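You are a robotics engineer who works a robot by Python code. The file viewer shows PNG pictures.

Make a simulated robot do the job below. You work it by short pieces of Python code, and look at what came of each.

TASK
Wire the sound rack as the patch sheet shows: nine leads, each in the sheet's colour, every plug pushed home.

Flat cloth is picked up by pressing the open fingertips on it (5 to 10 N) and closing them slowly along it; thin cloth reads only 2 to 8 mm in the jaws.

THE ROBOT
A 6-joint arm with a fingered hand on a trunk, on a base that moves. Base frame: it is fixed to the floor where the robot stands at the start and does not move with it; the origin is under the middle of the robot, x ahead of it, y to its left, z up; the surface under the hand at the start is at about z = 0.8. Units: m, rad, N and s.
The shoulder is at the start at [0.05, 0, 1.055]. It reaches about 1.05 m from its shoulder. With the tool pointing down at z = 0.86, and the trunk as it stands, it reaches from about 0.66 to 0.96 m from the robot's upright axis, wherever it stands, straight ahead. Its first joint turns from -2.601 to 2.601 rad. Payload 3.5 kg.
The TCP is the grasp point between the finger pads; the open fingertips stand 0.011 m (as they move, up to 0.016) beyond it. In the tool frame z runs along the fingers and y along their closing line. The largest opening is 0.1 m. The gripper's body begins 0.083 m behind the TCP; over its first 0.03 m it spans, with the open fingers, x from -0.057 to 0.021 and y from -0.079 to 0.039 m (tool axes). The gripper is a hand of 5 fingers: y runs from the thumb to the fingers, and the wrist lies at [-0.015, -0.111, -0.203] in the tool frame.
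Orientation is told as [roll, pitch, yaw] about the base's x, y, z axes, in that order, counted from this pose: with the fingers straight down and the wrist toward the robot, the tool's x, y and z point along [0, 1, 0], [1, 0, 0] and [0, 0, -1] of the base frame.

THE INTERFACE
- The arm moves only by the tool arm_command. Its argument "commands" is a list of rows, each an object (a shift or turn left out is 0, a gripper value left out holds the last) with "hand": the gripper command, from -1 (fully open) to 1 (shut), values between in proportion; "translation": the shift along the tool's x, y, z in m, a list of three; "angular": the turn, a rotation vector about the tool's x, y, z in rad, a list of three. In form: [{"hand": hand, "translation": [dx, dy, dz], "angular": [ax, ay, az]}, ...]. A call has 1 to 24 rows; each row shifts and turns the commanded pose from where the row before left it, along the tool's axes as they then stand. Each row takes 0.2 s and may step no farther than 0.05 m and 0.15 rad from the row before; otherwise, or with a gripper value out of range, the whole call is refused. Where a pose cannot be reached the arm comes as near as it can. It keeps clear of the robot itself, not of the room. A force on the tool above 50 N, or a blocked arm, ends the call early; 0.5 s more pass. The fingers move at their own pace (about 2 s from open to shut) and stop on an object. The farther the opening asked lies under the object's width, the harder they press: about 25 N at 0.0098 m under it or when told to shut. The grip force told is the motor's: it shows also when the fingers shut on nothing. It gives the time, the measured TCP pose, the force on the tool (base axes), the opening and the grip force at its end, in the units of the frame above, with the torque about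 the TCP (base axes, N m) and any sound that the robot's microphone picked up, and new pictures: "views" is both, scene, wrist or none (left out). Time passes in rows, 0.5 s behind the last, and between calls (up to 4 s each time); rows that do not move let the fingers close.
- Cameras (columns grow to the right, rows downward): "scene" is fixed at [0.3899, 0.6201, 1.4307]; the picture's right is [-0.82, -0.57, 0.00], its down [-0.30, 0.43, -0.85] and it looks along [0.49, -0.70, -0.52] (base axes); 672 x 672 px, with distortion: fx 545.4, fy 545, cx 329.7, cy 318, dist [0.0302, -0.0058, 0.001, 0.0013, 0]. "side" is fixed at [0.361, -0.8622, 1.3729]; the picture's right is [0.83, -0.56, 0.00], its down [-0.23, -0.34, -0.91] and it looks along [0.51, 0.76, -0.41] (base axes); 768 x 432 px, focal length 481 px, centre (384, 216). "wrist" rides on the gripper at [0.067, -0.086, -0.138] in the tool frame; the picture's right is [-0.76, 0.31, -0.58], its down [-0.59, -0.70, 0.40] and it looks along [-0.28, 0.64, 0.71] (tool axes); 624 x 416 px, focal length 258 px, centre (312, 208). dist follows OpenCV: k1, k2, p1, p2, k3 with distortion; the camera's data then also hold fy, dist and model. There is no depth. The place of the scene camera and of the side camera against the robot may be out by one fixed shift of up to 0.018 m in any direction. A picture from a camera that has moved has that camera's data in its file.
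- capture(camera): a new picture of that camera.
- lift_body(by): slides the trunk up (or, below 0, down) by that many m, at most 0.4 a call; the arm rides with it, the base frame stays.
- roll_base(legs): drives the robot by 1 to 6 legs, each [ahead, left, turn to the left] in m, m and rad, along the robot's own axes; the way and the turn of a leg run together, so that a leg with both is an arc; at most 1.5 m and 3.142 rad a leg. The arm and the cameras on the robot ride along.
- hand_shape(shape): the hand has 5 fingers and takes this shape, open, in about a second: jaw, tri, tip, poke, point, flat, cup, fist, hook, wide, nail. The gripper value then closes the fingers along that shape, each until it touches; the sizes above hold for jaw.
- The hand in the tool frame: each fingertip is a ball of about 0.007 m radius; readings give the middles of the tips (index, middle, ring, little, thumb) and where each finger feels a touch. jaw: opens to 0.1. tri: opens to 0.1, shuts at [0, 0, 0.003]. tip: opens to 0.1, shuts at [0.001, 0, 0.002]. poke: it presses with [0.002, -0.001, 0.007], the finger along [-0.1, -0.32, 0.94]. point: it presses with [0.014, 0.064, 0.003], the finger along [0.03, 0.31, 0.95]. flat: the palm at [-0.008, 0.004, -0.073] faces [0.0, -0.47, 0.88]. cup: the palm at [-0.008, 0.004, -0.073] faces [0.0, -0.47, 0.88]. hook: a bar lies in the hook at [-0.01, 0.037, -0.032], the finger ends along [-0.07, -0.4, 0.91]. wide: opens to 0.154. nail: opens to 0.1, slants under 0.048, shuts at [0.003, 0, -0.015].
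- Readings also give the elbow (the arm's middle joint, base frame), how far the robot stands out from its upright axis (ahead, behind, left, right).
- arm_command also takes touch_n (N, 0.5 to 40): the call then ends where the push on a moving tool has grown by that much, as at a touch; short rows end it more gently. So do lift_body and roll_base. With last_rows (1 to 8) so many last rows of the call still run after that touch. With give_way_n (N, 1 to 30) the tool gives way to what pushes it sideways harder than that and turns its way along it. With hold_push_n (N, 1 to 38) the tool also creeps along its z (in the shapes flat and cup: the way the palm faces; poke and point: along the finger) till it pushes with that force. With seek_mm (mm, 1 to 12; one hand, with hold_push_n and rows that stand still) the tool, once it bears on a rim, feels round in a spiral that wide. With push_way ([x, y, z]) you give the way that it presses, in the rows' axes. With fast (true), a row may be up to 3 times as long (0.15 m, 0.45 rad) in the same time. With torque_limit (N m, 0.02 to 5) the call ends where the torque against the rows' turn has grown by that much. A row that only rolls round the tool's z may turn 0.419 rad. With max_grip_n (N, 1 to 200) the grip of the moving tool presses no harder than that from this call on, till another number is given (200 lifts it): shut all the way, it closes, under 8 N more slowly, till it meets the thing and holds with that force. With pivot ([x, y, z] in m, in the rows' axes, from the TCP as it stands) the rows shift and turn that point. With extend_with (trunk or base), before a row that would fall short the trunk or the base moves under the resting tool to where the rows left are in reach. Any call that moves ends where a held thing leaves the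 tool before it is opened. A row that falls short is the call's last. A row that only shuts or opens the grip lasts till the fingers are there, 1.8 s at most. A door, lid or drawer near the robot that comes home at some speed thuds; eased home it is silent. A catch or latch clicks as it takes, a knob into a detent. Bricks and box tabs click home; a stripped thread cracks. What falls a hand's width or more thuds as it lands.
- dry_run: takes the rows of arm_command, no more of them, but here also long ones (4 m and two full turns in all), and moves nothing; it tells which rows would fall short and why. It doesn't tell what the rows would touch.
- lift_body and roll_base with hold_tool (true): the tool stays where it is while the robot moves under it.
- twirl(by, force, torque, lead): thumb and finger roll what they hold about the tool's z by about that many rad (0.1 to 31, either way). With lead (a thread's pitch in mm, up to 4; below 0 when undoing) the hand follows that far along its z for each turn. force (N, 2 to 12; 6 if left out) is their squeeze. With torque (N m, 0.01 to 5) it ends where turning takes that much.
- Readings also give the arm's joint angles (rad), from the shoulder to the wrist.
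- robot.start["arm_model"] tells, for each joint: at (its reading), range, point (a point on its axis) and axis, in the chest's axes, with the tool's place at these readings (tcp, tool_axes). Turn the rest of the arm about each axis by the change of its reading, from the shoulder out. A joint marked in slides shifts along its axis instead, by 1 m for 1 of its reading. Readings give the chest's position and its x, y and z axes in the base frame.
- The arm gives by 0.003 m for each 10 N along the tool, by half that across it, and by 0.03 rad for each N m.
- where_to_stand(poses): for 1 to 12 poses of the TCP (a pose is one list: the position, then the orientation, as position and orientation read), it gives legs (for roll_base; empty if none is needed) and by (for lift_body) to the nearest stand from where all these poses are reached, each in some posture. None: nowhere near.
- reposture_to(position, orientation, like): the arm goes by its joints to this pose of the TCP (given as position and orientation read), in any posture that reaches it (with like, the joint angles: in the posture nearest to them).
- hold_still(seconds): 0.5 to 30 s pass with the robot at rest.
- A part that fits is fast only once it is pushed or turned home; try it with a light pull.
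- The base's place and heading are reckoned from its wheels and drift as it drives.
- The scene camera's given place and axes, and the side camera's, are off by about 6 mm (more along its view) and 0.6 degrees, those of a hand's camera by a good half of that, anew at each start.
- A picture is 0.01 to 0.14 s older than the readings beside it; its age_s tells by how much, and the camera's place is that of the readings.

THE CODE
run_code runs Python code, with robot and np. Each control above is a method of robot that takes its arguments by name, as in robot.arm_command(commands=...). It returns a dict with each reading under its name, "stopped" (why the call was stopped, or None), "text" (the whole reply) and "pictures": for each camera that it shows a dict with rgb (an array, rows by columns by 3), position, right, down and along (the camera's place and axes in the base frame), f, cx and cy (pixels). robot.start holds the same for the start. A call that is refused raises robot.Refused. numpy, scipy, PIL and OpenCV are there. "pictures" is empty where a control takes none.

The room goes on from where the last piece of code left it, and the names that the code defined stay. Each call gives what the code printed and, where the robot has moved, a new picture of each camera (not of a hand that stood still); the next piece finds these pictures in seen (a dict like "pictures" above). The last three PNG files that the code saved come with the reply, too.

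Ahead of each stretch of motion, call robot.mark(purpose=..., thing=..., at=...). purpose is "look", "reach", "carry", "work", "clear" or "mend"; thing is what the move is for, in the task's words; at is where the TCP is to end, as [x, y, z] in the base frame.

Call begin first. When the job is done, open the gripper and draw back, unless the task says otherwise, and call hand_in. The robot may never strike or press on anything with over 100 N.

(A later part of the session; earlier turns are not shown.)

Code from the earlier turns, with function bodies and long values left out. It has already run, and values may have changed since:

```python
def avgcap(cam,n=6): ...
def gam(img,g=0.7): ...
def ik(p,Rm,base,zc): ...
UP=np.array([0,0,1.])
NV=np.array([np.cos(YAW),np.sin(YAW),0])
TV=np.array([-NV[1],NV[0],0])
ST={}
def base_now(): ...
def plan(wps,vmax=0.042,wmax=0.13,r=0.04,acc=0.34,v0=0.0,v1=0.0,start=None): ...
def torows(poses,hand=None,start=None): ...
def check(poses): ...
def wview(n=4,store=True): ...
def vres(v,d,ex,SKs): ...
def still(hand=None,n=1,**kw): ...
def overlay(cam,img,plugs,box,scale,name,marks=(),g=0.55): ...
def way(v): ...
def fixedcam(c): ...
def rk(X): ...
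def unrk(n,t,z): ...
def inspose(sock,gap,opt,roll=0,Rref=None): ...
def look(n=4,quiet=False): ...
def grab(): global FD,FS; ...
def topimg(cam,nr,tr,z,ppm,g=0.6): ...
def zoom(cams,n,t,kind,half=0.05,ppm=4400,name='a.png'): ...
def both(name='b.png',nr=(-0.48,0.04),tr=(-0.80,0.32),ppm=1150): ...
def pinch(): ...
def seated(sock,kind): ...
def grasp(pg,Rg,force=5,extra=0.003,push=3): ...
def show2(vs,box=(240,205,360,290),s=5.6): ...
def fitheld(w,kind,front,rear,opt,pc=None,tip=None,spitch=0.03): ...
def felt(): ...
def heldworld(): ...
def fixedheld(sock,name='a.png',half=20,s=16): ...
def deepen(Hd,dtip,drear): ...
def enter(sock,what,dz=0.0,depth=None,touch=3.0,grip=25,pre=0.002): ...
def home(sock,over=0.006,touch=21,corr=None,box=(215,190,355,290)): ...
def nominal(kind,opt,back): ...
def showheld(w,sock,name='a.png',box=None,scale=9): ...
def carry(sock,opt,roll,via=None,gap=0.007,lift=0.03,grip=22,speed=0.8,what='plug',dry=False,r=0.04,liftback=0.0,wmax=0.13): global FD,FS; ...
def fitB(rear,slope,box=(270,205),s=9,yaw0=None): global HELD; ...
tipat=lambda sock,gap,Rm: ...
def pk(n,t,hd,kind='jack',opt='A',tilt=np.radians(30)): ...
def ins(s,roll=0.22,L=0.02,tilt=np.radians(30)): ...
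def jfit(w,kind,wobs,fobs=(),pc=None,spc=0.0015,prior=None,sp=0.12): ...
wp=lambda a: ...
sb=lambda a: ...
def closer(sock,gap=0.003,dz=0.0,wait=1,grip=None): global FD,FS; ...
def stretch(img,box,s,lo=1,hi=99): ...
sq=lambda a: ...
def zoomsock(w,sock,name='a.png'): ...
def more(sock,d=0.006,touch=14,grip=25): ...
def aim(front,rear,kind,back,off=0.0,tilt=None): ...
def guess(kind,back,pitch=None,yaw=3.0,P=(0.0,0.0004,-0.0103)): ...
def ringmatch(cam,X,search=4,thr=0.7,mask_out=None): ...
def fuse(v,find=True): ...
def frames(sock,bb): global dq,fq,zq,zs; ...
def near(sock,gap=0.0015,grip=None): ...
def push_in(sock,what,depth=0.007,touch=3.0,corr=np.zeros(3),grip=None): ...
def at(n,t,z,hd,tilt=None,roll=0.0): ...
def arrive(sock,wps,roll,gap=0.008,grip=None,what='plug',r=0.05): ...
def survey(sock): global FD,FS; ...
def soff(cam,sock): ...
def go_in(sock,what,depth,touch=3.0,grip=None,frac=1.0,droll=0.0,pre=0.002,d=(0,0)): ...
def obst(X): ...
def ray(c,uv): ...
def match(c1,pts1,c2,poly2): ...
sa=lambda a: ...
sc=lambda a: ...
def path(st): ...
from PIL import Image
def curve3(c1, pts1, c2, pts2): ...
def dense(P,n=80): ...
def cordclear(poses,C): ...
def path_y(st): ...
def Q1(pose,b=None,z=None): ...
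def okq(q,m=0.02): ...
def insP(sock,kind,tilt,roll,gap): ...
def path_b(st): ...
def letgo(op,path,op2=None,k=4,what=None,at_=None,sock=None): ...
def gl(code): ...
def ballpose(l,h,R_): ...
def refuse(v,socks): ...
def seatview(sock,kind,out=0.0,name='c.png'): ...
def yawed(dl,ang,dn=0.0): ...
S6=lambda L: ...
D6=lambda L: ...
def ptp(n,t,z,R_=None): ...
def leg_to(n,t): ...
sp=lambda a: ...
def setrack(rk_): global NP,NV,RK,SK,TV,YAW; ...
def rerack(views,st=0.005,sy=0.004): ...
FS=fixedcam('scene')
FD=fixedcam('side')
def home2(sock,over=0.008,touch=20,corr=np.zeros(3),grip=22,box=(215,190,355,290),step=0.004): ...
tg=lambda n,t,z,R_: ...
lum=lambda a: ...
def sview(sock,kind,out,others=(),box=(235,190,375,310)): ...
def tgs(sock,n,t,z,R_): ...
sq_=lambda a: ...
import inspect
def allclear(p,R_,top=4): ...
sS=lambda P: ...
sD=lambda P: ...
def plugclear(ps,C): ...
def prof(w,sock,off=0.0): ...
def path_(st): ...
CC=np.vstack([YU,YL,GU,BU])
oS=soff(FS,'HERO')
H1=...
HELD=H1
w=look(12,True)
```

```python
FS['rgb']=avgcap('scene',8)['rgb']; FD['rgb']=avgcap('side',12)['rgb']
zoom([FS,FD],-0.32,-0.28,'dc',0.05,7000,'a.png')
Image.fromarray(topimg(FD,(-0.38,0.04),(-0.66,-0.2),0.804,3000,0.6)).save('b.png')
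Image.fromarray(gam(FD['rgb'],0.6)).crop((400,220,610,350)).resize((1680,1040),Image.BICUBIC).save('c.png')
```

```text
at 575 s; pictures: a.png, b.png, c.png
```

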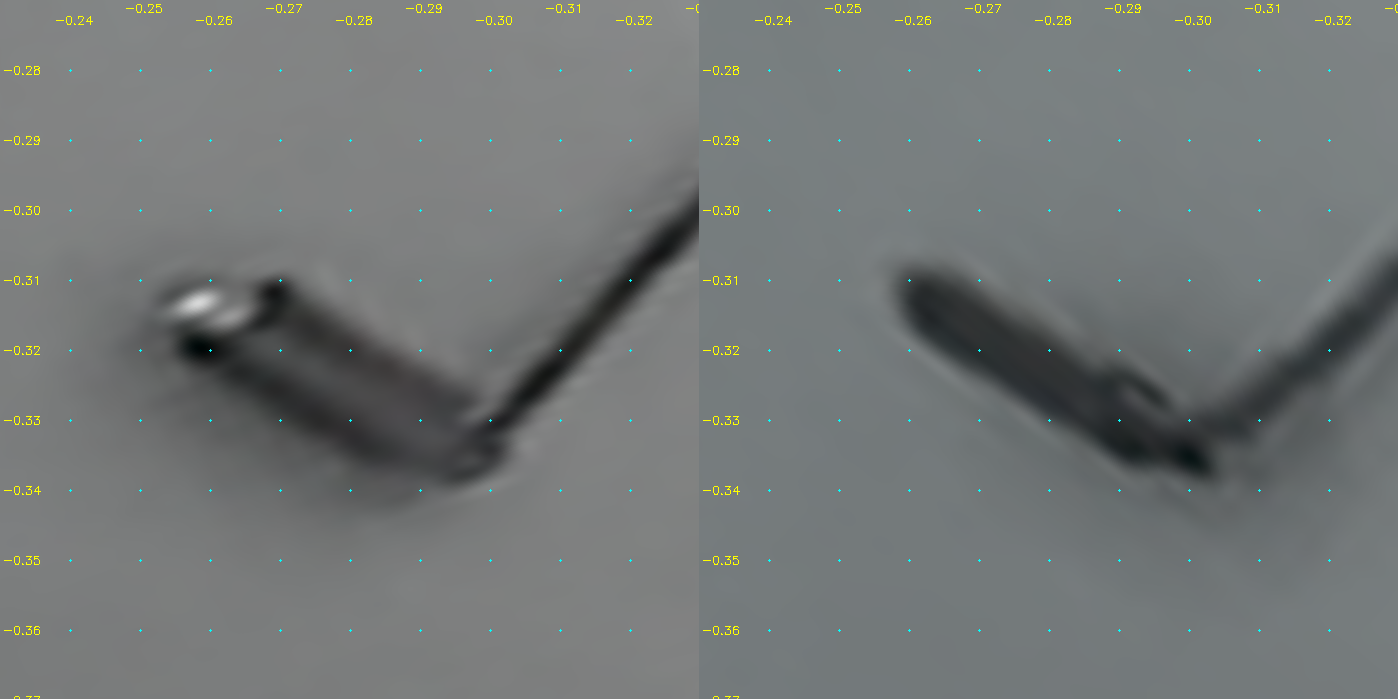

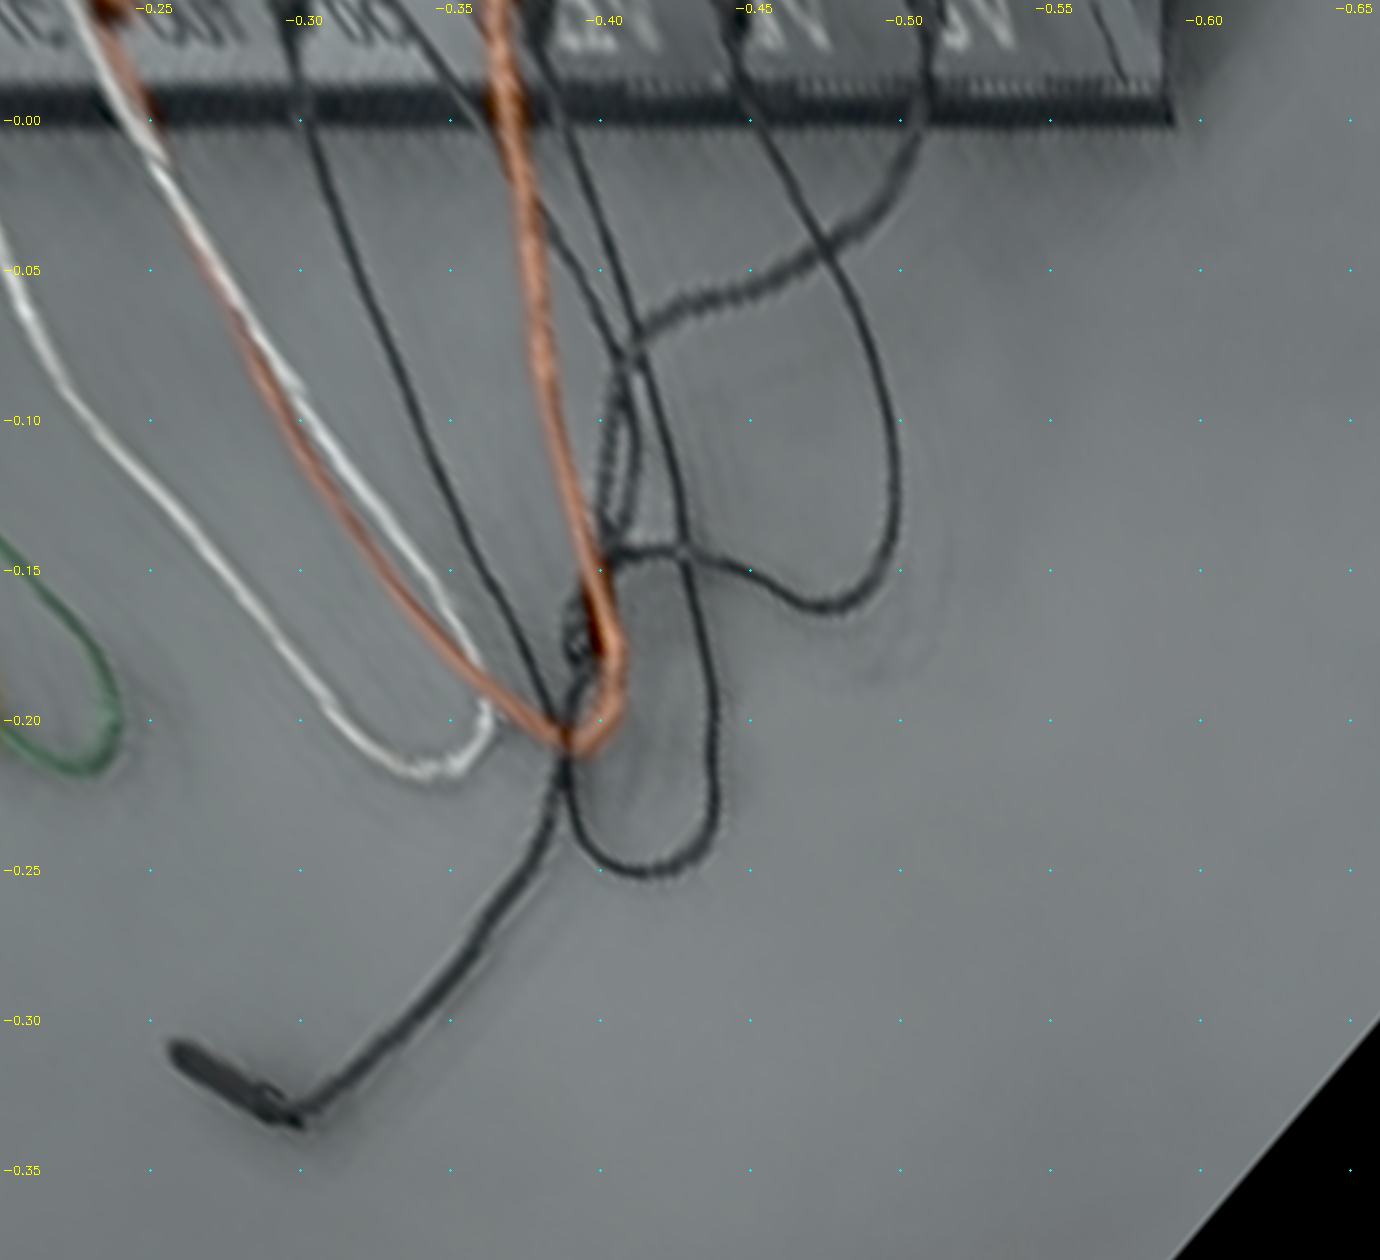

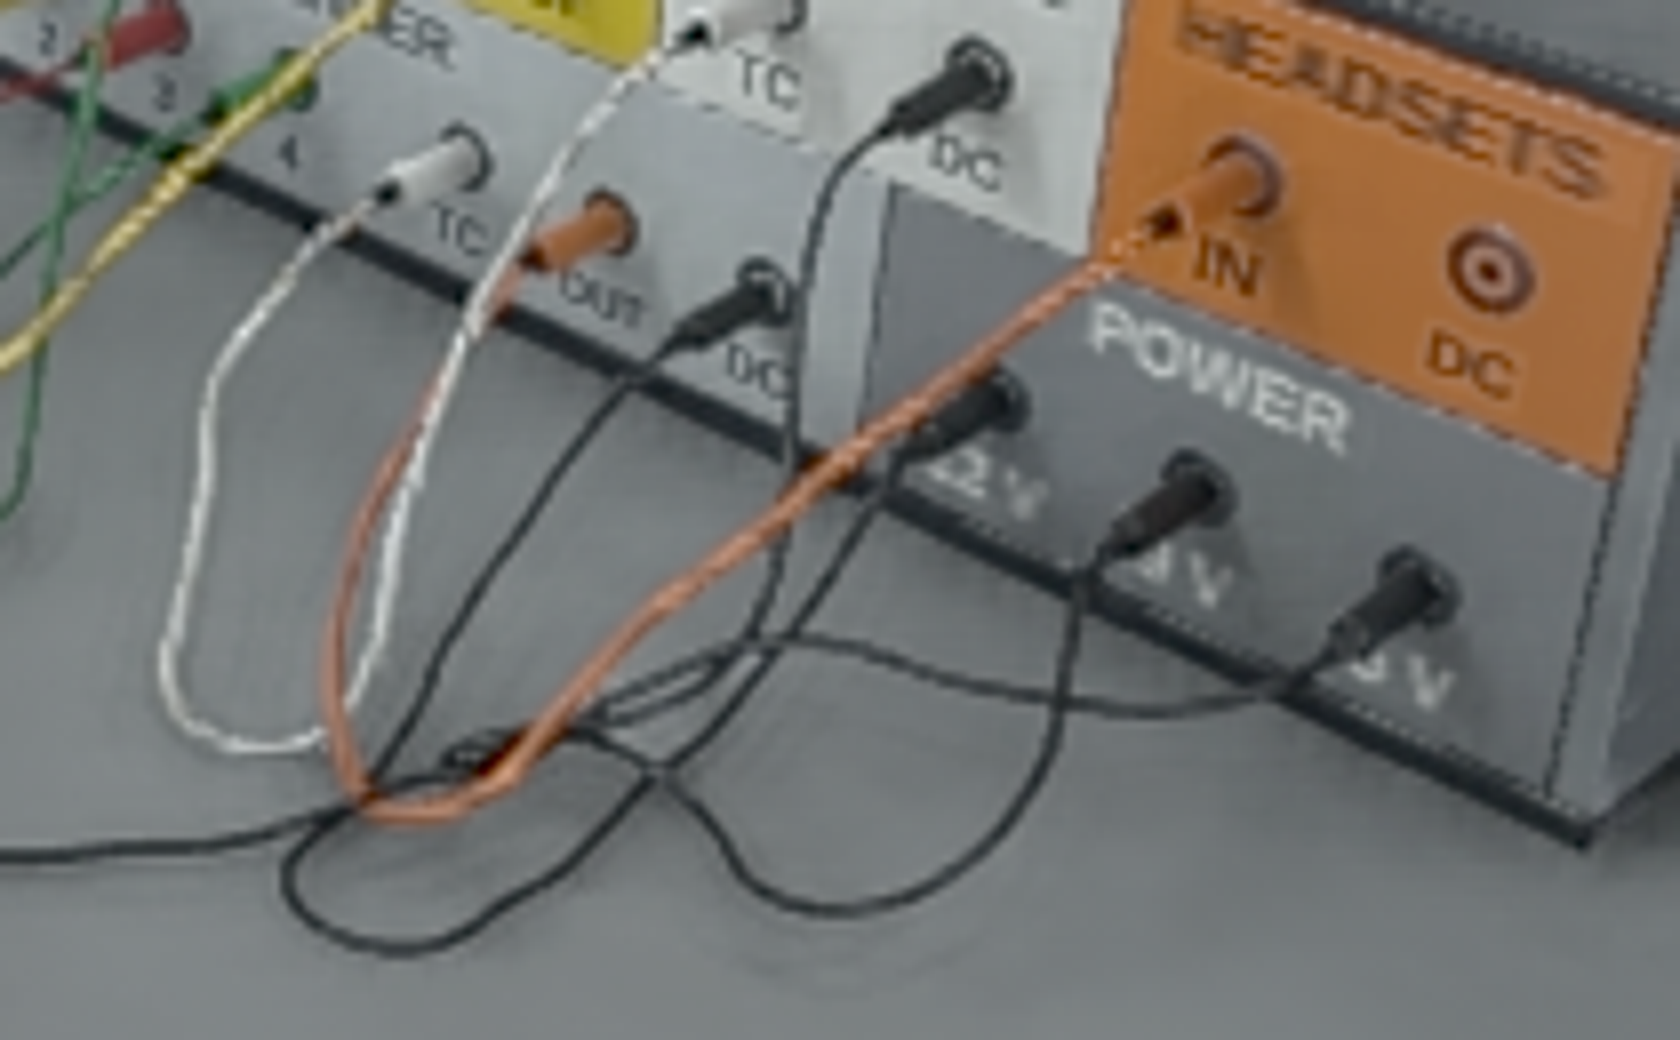

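```python
base,zc=base_now(); print(base,zc, rk(np.r_[base[:2],0]))
fr,rr_=(-0.3155,-0.263),(-0.3315,-0.290)
for tl in (20,23,27,31,35):
    pg,Rg=aim(fr,rr_,'dc',0.021,0.0,np.radians(tl)); print(tl,'grasp',Q1((pg,Rg)),Q1((pg+0.02*UP,Rg))[3],allclear(pg,Rg,3))
    for roll in (0.0,0.07,0.14):
        H_=HELD; HELD=guess('dc',0.021,tl,0.5,P=(0.0028,0.0003,-0.0125))
        pp,Rp=inspose('HS_DC',-0.017,'A',roll); print('    ',roll,Q1((pp,Rp)),allclear(*inspose('HS_DC',-0.010,'A',roll),2)); HELD=H_
```

```text
[0.1827, 0.0125, np.float64(-0.012400604450633911)] 1.1541 [-0.875  -0.0076  0.    ]
20 grasp [ 0.53  1.21  0.    0.01  0.6  -0.65 -0.39] 0.0 [(1.5, 'table', 'thumbip'), (7.0, 'table', 'idxdip'), (8.5, 'table', 'ringp')]
     0.0 [ 0.39  1.52  0.    0.36 -0.48 -0.96  1.33] [(5.4, 'plugs', 'thumbip'), (16.3, 'rack', 'thumbip')]
     0.07 [ 0.4   1.53  0.    0.37 -0.4  -0.99  1.29] [(7.3, 'plugs', 'thumbip'), (16.3, 'rack', 'thumbip')]
     0.14 [ 0.42  1.54  0.    0.37 -0.32 -1.03  1.25] [(9.5, 'plugs', 'thumbip'), (16.3, 'rack', 'thumbip')]
23 grasp [ 0.55  1.2   0.    0.01  0.68 -0.67 -0.44] 0.01 [(1.2, 'table', 'thumbip'), (6.6, 'table', 'ringp'), (6.9, 'table', 'idxdip')]
     0.0 [ 0.4   1.52  0.    0.35 -0.47 -0.91  1.35] [(5.3, 'plugs', 'thumbip'), (16.7, 'rack', 'thumbip')]
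     0.07 [ 0.41  1.52  0.    0.36 -0.39 -0.94  1.31] [(7.1, 'plugs', 'thumbip'), (16.7, 'rack', 'thumbip')]
     0.14 [ 0.42  1.53  0.    0.37 -0.31 -0.98  1.27] [(9.3, 'plugs', 'thumbip'), (16.7, 'rack', 'thumbip')]
27 grasp [ 0.57  1.19  0.    0.02  0.78 -0.71 -0.49] 0.01 [(0.9, 'table', 'thumbip'), (3.9, 'table', 'ringp'), (5.1, 'table', 'litp')]
     0.0 [ 0.4   1.51  0.    0.34 -0.46 -0.84  1.38] [(5.1, 'plugs', 'thumbip'), (17.3, 'rack', 'thumbip')]
     0.07 [ 0.42  1.52  0.    0.35 -0.37 -0.88  1.34] [(6.9, 'plugs', 'thumbip'), (17.3, 'rack', 'thumbip')]
     0.14 [ 0.43  1.52  0.    0.36 -0.29 -0.92  1.3 ] [(9.1, 'plugs', 'thumbip'), (17.3, 'rack', 'thumbip')]
31 grasp [ 0.6   1.17  0.    0.02  0.87 -0.74 -0.54] 0.02 [(0.6, 'table', 'thumbip'), (1.0, 'table', 'litp'), (1.2, 'table', 'ringp')]
     0.0 [ 0.41  1.5   0.    0.34 -0.44 -0.78  1.41] [(5.0, 'plugs', 'thumbip'), (16.4, 'plugs', 'thumbk')]
     0.07 [ 0.42  1.51  0.    0.34 -0.35 -0.81  1.36] [(6.7, 'plugs', 'thumbip'), (17.8, 'rack', 'thumbip')]
     0.14 [ 0.43  1.51  0.    0.35 -0.27 -0.85  1.32] [(8.8, 'plugs', 'thumbip'), (17.8, 'rack', 'thumbip')]
35 grasp [ 0.62  1.16  0.    0.03  0.96 -0.78 -0.58] 0.02 [(-3.1, 'table', 'litp'), (-1.5, 'table', 'ringp'), (0.2, 'table', 'thumbip')]
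     0.0 [ 0.42  1.49  0.    0.33 -0.43 -0.71  1.44] [(4.8, 'plugs', 'thumbip'), (14.9, 'plugs', 'thumbk')]
     0.07 [ 0.43  1.49  0.    0.33 -0.33 -0.74  1.39] [(6.4, 'plugs', 'thumbip'), (18.3, 'rack', 'thumbip')]
     0.14 [ 0.44  1.5   0.    0.34 -0.25 -0.78  1.35] [(8.5, 'plugs', 'thumbip'), (18.3, 'rack', 'thumbip')]
at 575 s; pictures: none, as the robot has not moved
```

```python
pg,Rg=aim(fr,rr_,'dc',0.021,0.0,np.radians(24))
H_=HELD; HELD=guess('dc',0.021,24,0.5,P=(0.0028,0.0003,-0.0125)); pi_=inspose('HS_DC',-0.017,'A',0.10); HELD=H_
res=[]
for t in np.arange(-0.15,-0.62,-0.04):
    best=None
    for n in np.arange(-0.84,-1.02,-0.004):
        b=list(unrk(n,t,0)[:2])+[base[2]]; q1=ik(pg+0.02*UP,Rg,b,zc); q2=ik(pi_[0],pi_[1],b,zc); m=min(q1[3],0.3316-q2[3])
        if best is None or m>best[0]: best=(round(m,3),round(n,3),round(t,3),q1.round(2),q2.round(2))
    print(best)
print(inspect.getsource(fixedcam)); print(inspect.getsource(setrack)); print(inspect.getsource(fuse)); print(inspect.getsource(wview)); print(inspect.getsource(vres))
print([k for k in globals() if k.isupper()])
```

```text
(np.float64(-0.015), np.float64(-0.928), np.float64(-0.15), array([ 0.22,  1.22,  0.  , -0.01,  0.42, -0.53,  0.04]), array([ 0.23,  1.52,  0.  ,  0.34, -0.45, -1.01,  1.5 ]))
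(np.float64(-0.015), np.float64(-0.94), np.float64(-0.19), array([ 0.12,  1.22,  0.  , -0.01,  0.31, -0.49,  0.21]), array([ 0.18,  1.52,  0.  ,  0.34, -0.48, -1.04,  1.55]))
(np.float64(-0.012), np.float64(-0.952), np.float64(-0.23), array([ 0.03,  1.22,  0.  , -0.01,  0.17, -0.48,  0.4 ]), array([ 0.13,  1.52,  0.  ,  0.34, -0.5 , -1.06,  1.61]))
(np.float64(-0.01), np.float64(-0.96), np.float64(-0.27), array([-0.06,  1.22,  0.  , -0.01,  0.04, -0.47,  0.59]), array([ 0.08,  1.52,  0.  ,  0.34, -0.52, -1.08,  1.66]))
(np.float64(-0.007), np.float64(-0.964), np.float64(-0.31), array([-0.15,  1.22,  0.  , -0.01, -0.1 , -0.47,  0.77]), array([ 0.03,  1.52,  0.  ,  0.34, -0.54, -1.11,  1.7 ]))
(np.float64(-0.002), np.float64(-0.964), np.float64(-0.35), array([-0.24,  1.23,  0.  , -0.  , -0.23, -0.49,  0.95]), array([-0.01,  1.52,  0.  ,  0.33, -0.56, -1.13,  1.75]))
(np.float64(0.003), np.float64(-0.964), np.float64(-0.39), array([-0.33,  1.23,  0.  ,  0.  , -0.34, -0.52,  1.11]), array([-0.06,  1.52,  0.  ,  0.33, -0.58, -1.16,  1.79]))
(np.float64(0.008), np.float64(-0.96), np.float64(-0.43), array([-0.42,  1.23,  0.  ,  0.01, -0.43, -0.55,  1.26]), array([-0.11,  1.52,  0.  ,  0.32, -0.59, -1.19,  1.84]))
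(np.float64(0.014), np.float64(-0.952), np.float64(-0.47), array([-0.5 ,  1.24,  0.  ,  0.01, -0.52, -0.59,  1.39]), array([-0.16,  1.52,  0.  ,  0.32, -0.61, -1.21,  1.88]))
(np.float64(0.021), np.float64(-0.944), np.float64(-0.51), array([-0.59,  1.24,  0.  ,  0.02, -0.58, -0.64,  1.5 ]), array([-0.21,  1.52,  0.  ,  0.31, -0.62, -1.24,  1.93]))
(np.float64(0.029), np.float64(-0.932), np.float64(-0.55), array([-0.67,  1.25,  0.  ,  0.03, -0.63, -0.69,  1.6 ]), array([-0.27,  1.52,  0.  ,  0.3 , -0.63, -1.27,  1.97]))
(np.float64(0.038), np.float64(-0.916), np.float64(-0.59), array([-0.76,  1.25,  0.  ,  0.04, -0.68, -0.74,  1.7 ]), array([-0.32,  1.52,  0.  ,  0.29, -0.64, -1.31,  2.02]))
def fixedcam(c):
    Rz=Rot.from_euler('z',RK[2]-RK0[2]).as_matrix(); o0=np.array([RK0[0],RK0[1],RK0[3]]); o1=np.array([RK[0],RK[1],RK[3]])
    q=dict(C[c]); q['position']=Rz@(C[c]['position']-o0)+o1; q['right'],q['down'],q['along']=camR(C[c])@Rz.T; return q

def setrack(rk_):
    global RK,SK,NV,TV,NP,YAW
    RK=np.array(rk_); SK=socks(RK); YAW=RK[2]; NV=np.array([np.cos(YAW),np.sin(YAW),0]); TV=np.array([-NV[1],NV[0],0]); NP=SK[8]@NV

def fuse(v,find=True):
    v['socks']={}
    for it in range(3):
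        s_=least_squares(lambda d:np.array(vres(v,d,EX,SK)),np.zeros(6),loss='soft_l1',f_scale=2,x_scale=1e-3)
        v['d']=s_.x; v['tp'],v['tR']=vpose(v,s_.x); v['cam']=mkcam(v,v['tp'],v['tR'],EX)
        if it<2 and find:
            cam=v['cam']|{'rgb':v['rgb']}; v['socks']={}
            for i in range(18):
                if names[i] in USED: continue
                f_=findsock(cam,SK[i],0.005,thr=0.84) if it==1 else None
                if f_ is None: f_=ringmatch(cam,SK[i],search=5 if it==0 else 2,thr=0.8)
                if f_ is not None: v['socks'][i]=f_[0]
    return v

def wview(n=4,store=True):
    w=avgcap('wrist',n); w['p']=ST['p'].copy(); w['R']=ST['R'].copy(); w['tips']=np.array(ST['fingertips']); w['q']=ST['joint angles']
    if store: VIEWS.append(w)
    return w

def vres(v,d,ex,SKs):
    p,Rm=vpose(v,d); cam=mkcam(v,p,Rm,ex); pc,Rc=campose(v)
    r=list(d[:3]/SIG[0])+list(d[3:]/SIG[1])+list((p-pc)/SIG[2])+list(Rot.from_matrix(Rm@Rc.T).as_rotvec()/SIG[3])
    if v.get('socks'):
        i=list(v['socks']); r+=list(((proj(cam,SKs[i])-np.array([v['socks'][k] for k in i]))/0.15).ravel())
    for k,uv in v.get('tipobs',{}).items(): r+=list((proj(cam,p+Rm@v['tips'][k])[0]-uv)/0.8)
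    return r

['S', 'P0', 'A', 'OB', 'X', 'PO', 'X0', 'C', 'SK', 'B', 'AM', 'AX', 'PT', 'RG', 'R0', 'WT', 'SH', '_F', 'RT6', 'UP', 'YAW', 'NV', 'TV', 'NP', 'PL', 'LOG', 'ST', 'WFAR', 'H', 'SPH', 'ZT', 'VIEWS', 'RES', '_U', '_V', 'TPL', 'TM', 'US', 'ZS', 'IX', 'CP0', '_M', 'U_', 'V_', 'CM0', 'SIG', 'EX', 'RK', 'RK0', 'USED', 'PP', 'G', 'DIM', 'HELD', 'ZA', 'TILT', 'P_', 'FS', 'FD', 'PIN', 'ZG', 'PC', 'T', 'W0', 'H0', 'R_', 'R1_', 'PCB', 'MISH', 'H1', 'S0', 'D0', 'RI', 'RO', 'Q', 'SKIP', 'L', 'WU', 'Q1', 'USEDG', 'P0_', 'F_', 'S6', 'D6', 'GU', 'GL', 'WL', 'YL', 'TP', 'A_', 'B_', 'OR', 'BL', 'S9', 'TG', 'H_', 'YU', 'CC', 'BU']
at 575 s; pictures: none, as the robot has not moved
```

```python
SKIP='HERO'
pg,Rg=aim(fr,rr_,'dc',0.020,0.0,np.radians(27)); ph=pg+0.018*UP
def path_(st):
    p0,R_=st
    return plan([(p0+0.02*UP-0.025*NV,R_,0.45),at(-0.135,-0.09,0.965,20,27,0.06),at(-0.255,-0.265,0.885,56,27,0.0),(ph+0.014*UP+0.008*NV,Rg,0.7),(ph,Rg,0.4)],r=0.05,start=st)
ps=path_((ST['p'],ST['R'])); Q=check(ps); print(cordclear(ps,CC)); print(Q[:,3].round(3)); print(Q[-1])
d=robot.dry_run(commands=torows(ps+[(pg-0.002*UP,Rg)])); print(d['text'])
```

```text
16 rows; clear {'rack': (0.026, 'thumbip'), 'sheet': (0.047, 'idxk'), 'table': (0.019, 'thumbip'), 'plugs': (0.034, 'idxpip')} slide 0.012..0.220 q5 -1.25..-0.66 |q4| 0.75 |q6| 2.07 dq 0.36
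(np.float64(0.0406), 'idxpip', 0)
[0.22  0.204 0.187 0.156 0.117 0.083 0.056 0.039 0.028 0.026 0.029 0.028 0.022 0.016 0.013 0.012]
[ 0.5704  1.2209  0.      0.0118  0.7537 -0.7293 -0.4543]
every row is in reach
fingertips at the last pose, as now bent (base frame): [[0.777, -0.2, 0.804], [0.743, -0.213, 0.828], [0.733, -0.226, 0.827], [0.73, -0.237, 0.829], [0.756, -0.193, 0.802]]
at 575 s; pictures: scene, wrist, side
```

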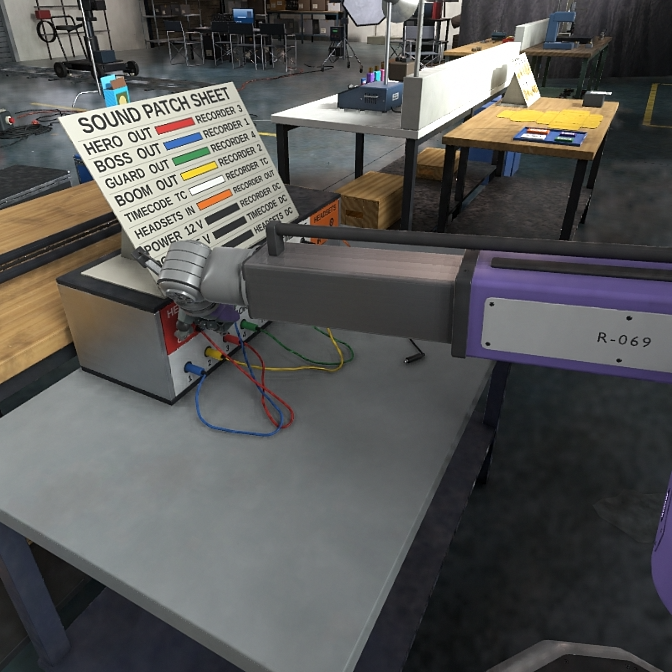

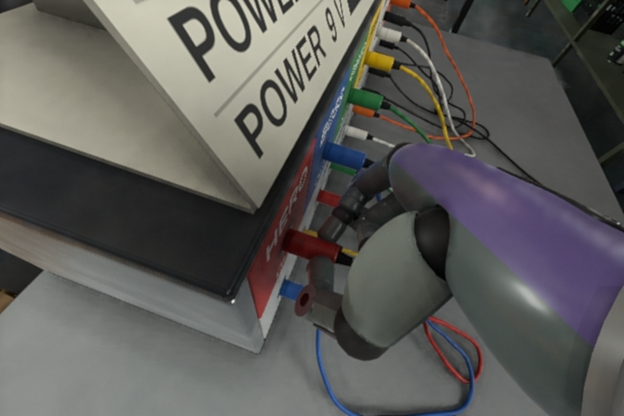

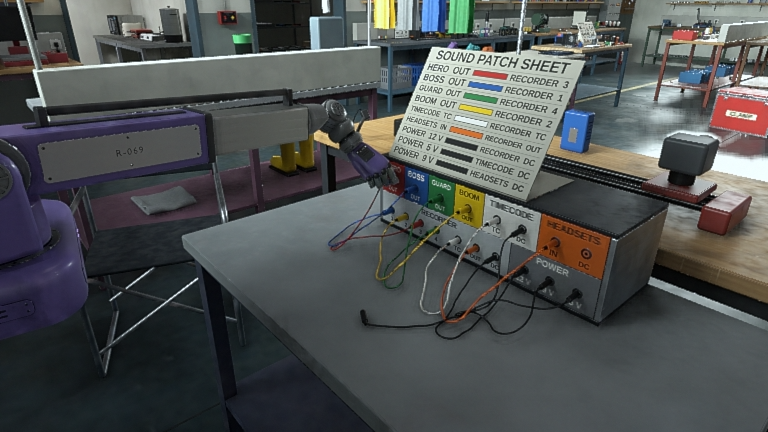

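```python
r=letgo(0.021,path_,what='black lead plug',at_=pg,sock='red lead plug in HERO OUT'); SKIP=None
w=look(6); grab()
cam=w['cam']|{'rgb':gam(w['rgb'])}
zoom([cam,FS],-0.32,-0.28,'dc',0.05,7000,'a.png'); both('b.png'); print(rk(pinch()))
```

```text
16 rows; clear {'rack': (0.026, 'thumbip'), 'sheet': (0.047, 'idxk'), 'table': (0.019, 'thumbip'), 'plugs': (0.034, 'idxpip')} slide 0.012..0.220 q5 -1.25..-0.66 |q4| 0.75 |q6| 2.07 dq 0.36
time: 581.2 | position: [0.7625, -0.1916, 0.8102] | orientation: [0.469, -0.002, -0.421] | contact_force: [-0.5, -0.5, -0.3] | wrist_torque: [0.0, 0.0, 0.01] | opening: 0.0222 | finger_force: 0.0 | fingertips: [[0.0031, 0.0186, -0.0141], [-0.0089, -0.0112, -0.0331], [-0.0244, -0.0158, -0.0409], [-0.0331, -0.0159, -0.0486], [0.003, -0.0187, -0.0151]] | joint angles: [0.571, 1.215, 0.0, 0.01, 0.761, -0.724, -0.463] | joints allow a turn about the tool's z of: [2.967, -2.443]
   off target mm [ 0.6 -0.3 -1.7]
look: socks [] d [ 0.2  0.7 -0.7  0.3 -0.6  0.3] res []
[-0.3251 -0.2802  0.8242]
at 581 s; pictures: scene, wrist, side, a.png, b.png
```

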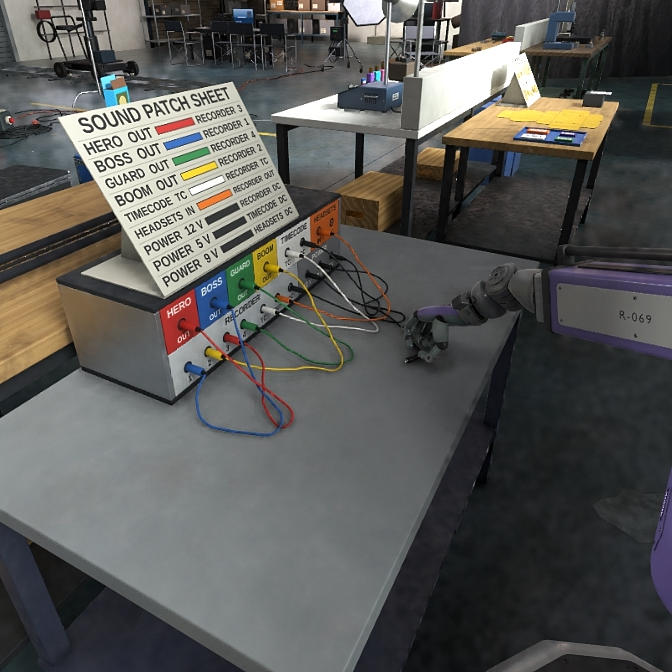

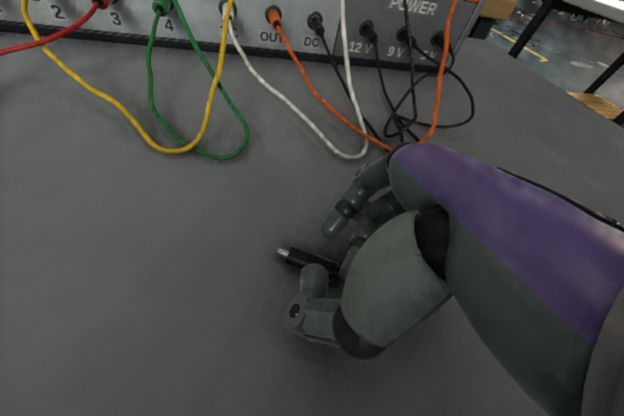

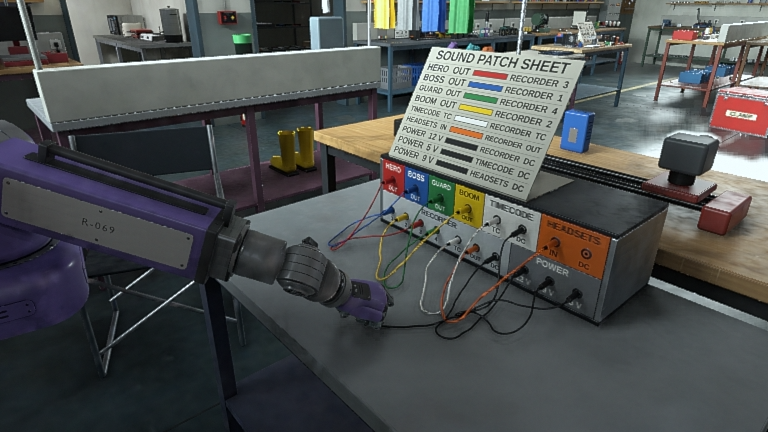

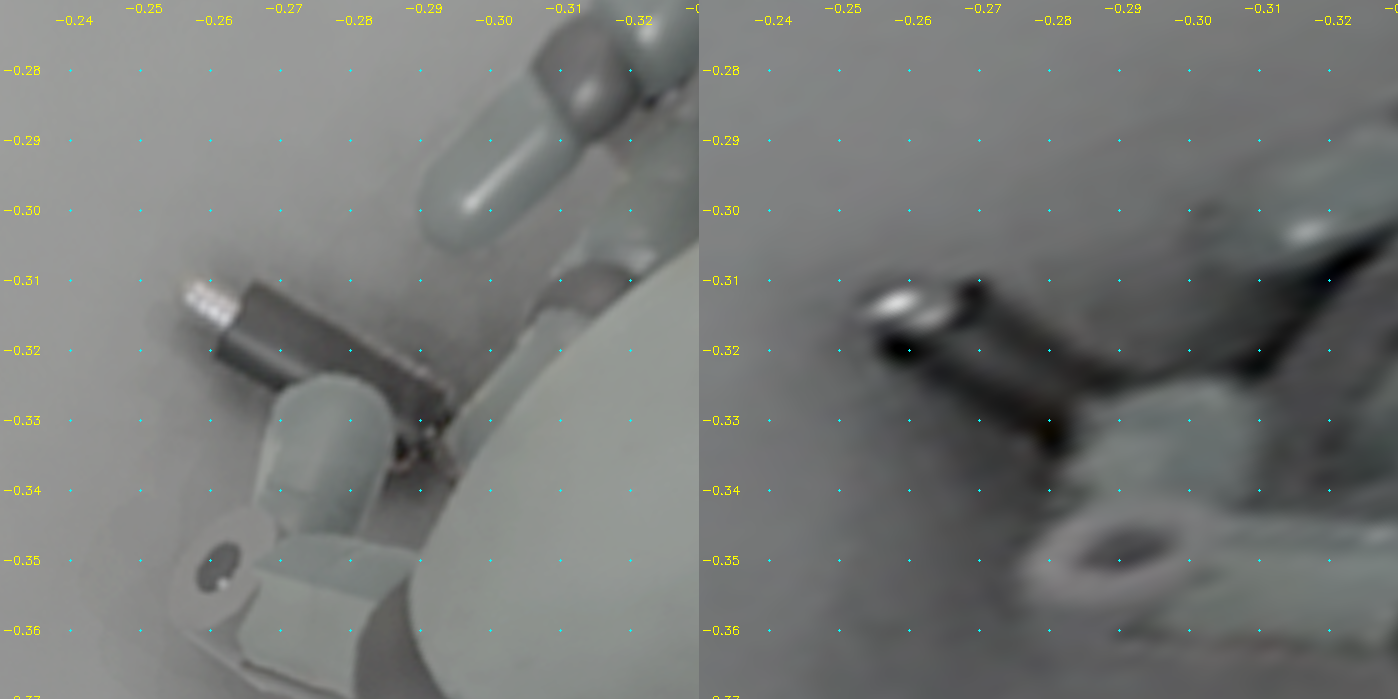

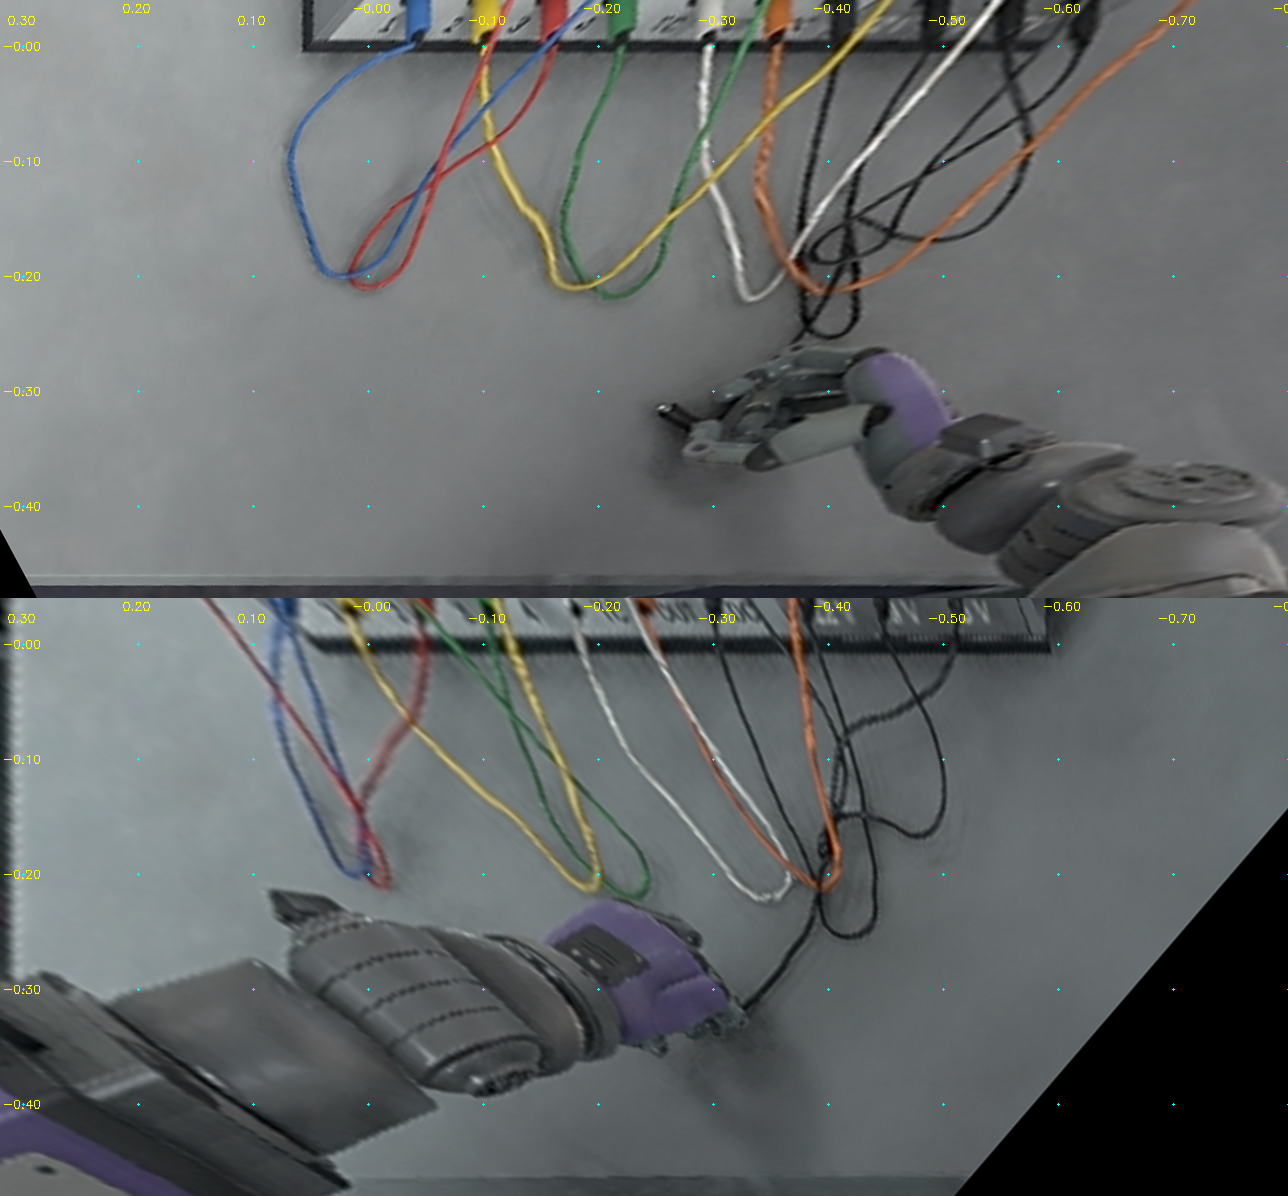

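```python
fr,rr_=(-0.3152,-0.2635),(-0.331,-0.2903)
pg,Rg=aim(fr,rr_,'dc',0.0195,0.0,np.radians(27))
robot.mark(purpose="reach",thing="black lead plug",at=[float(x) for x in pg])
w0,w1=grasp(pg,Rg)
HELD=guess('dc',0.0195,27,0.5,P=(0.002,0.0003,-0.0125))
show2((w0,w1),(250,205,370,290),5.8)
```

```text
down: [0.7641, -0.194, 0.7948] [-0.7, -0.3, 1.3] [[-0.0013, 0.0185, -0.0074], None, None, None, None] stopped in row 5: the force on
pinch [-0.3244 -0.2825  0.8094]
time: 584.8 | position: [0.7648, -0.1936, 0.7939] | orientation: [0.471, 0.0, -0.409] | contact_force: [-1.2, -0.3, 2.4] | mean force: [-1.42, 0.05, 3.28] | wrist_torque: [-0.01, 0.02, -0.01] | opening: 0.0055 | finger_force: 4.8 | fingertips: [[0.0033, 0.0102, -0.0161], [-0.009, -0.0166, -0.0437], [-0.0235, -0.0186, -0.0509], [-0.0324, -0.018, -0.0593], [0.0036, -0.0129, -0.0155]] | touch: [[0.0037, 0.0045, -0.0142], -, -, -, [0.0034, -0.0062, -0.0123]] | joint angles: [0.576, 1.189, 0.0, 0.017, 0.787, -0.712, -0.504] | joints allow a turn about the tool's z of: [3.142, -2.618]
pinch [-0.3237 -0.2826  0.8086]
at 585 s; pictures: scene, wrist, side, a.png
```

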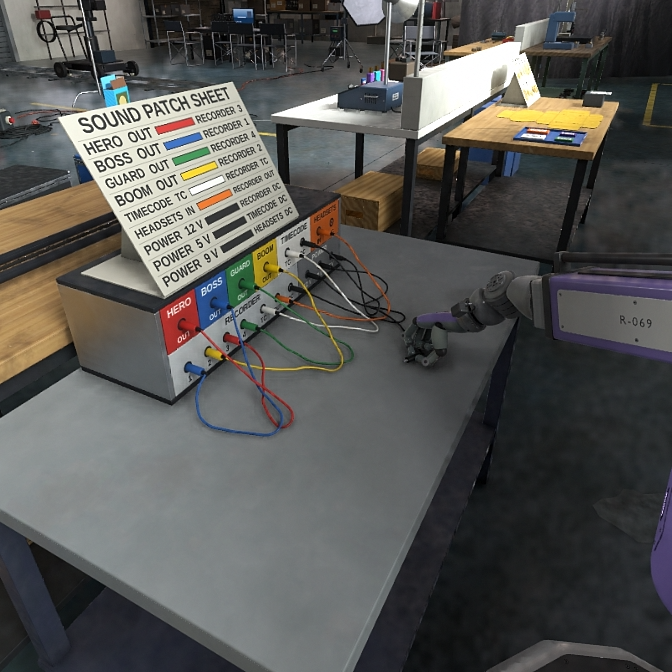

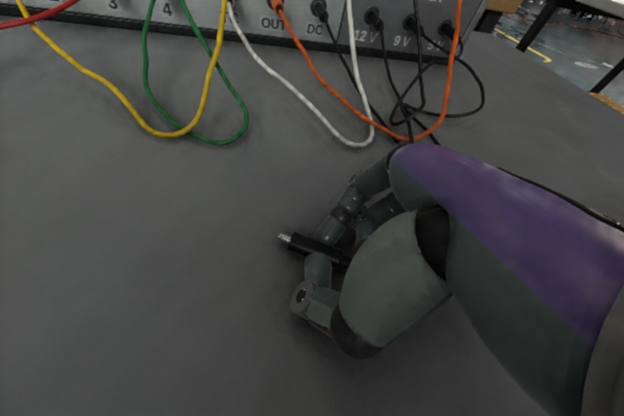

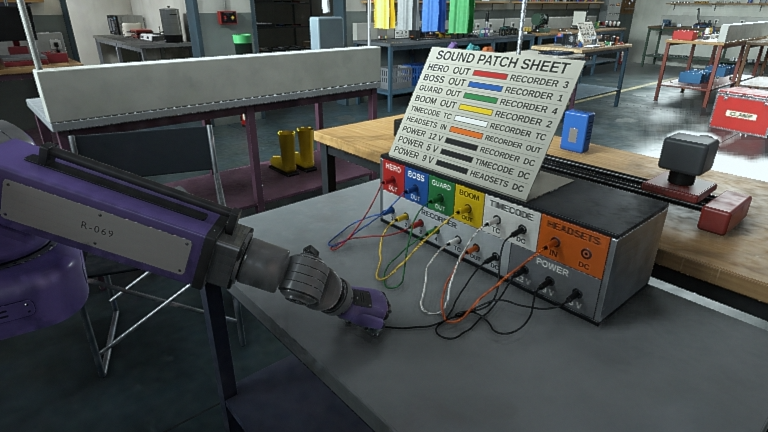

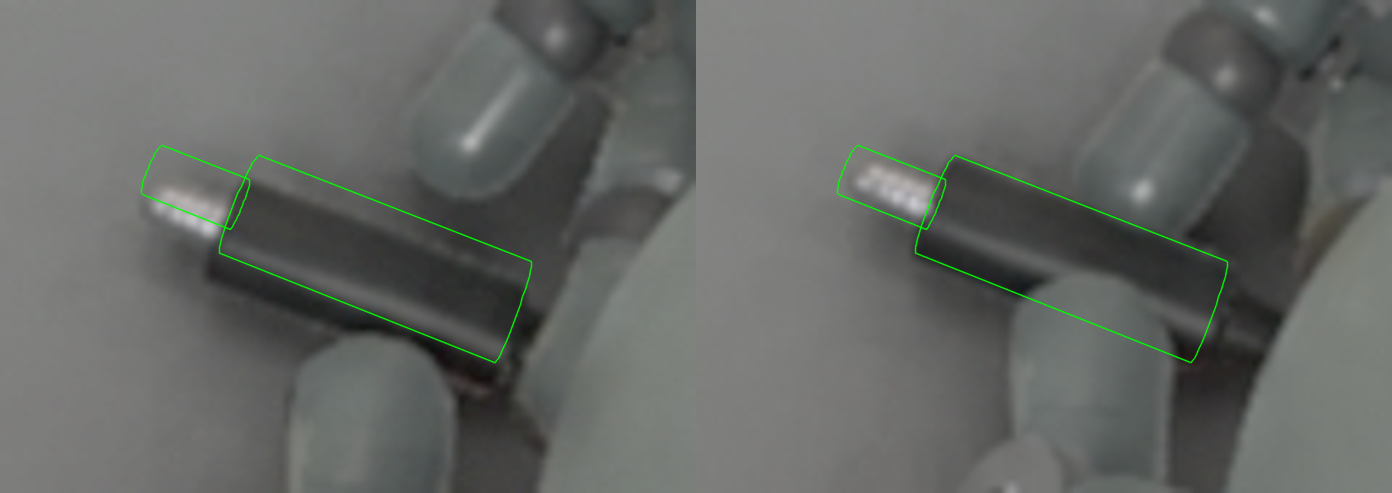

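```python
w0=w1
r=still(1.0,2,max_grip_n=12,hold_push_n=4,push_way=way(-UP)); w1=look(4,True); print(rk(pinch()))
show2((w0,w1),(250,205,370,290),5.8)
base,zc=base_now()
for dz,dn,dt in ((0.03,0,0),(0.03,0.005,-0.01),(0.055,0.01,-0.03),(0.06,0.0,-0.05)):
    print(dz,dn,dt,ik(ST['p']+dz*UP+dn*NV+dt*TV,ST['R'],base,zc).round(3))
```

```text
time: 585.5 | position: [0.7647, -0.1935, 0.7937] | orientation: [0.471, 0.0, -0.409] | contact_force: [-0.7, 0.3, 3.9] | mean force: [-0.81, 0.41, 3.7] | wrist_torque: [-0.01, 0.01, 0.0] | opening: 0.0052 | finger_force: 12.2 | fingertips: [[0.0038, 0.0086, -0.0165], [-0.0069, -0.0155, -0.0477], [-0.0234, -0.0181, -0.0547], [-0.031, -0.0159, -0.0616], [0.0027, -0.0114, -0.0151]] | touch: [[0.0037, 0.0045, -0.0159], -, -, -, [0.0021, -0.0059, -0.012]] | joint angles: [0.576, 1.187, 0.0, 0.017, 0.787, -0.712, -0.504] | joints allow a turn about the tool's z of: [3.142, -2.618]
[-0.3238 -0.2825  0.8084]
0.03 0 0 [ 0.571  1.247  0.     0.01   0.739 -0.753 -0.439]
0.03 0.005 -0.01 [ 0.58   1.253  0.     0.019  0.738 -0.764 -0.442]
0.055 0.01 -0.03 [ 0.605  1.31   0.     0.028  0.711 -0.822 -0.413]
0.06 0.0 -0.05 [ 0.648  1.323  0.     0.033  0.721 -0.859 -0.445]
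at 586 s; pictures: scene, wrist, side, a.png
```

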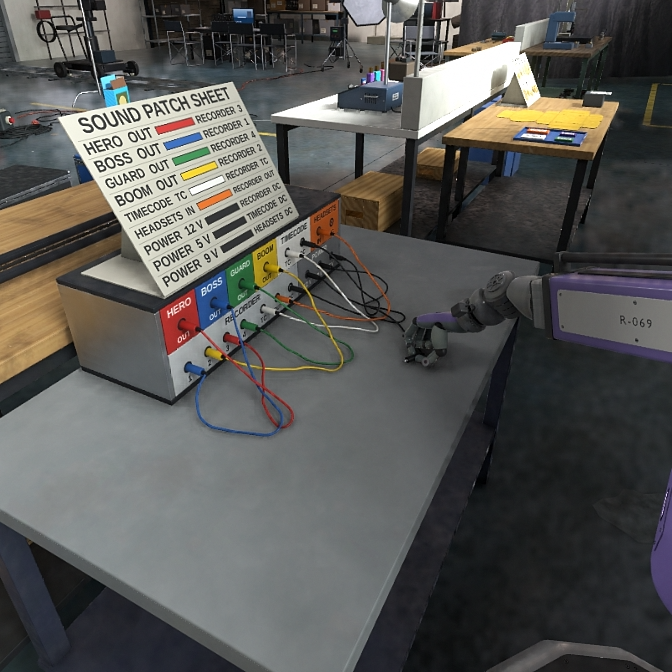

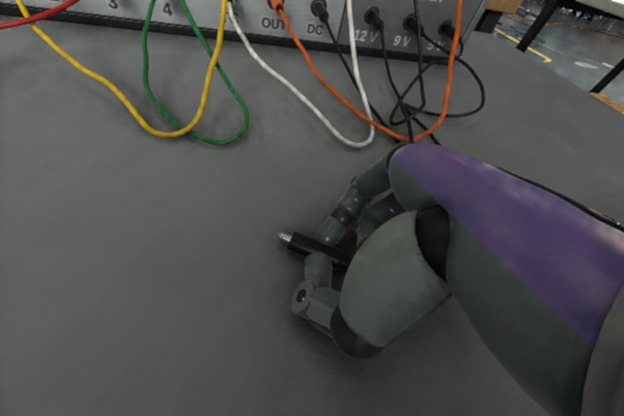

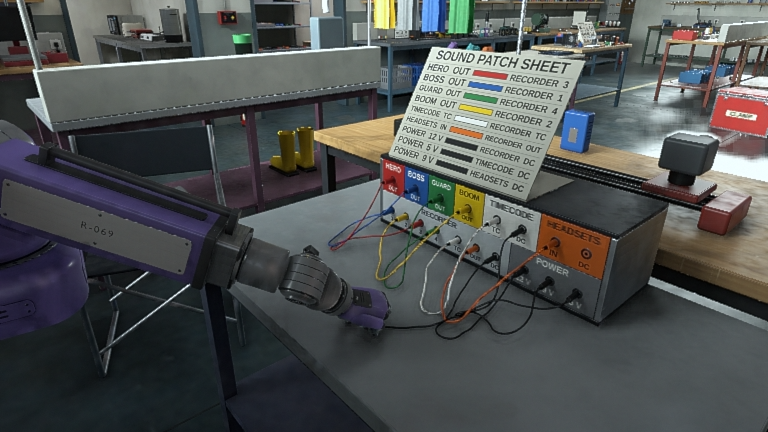

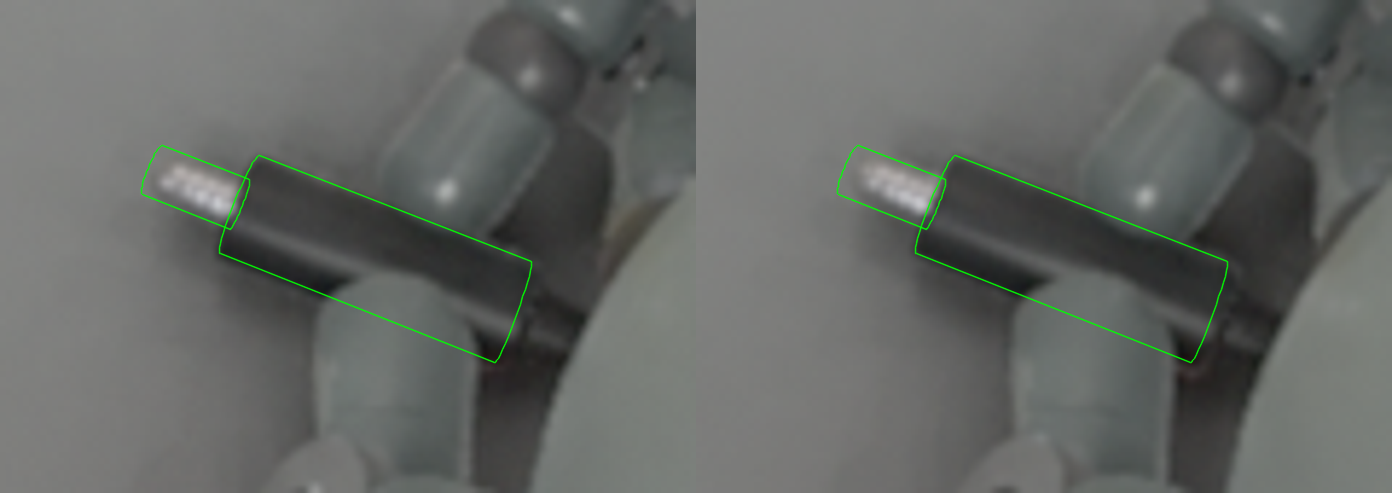

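```python
HELD=guess('dc',0.019,27,0.5,P=(0.002,0.0002,-0.0128))
wps=[(ST['p']+0.028*UP,ST['R'],0.22),at(-0.328,-0.33,0.858,50,27,0.02),at(-0.325,-0.385,0.866,30,27,0.05)]
ps=plan(wps,r=0.03,vmax=0.03,wmax=0.10); Q=check(ps); print(Q[:,3].round(3))
bn,bt=rk(np.r_[base[:2],0])[:2]
for dt in (-0.14,-0.17,-0.2):
    b=list(unrk(bn+0.005,bt+dt,0)[:2])+[base[2]]; pi_=inspose('HS_DC',-0.017,'A',0.10); print(dt,ik(*pi_,b,zc).round(3))
```

```text
12 rows; clear {'rack': (0.281, 'idxpip'), 'sheet': (0.317, 'idxpip'), 'table': (0.006, 'thumbip'), 'plugs': (0.23, 'idxpip')} slide 0.012..0.026 q5 -0.75..-0.63 |q4| 0.77 |q6| 0.49 dq 0.14
[0.018 0.015 0.014 0.013 0.013 0.012 0.015 0.017 0.018 0.022 0.024 0.026]
-0.14 [ 0.265  1.516  0.     0.285 -0.435 -0.949  1.502]
-0.17 [ 0.228  1.515  0.     0.274 -0.457 -0.965  1.543]
-0.2 [ 0.19   1.514  0.     0.264 -0.478 -0.981  1.585]
at 586 s; pictures: none, as the robot has not moved
```

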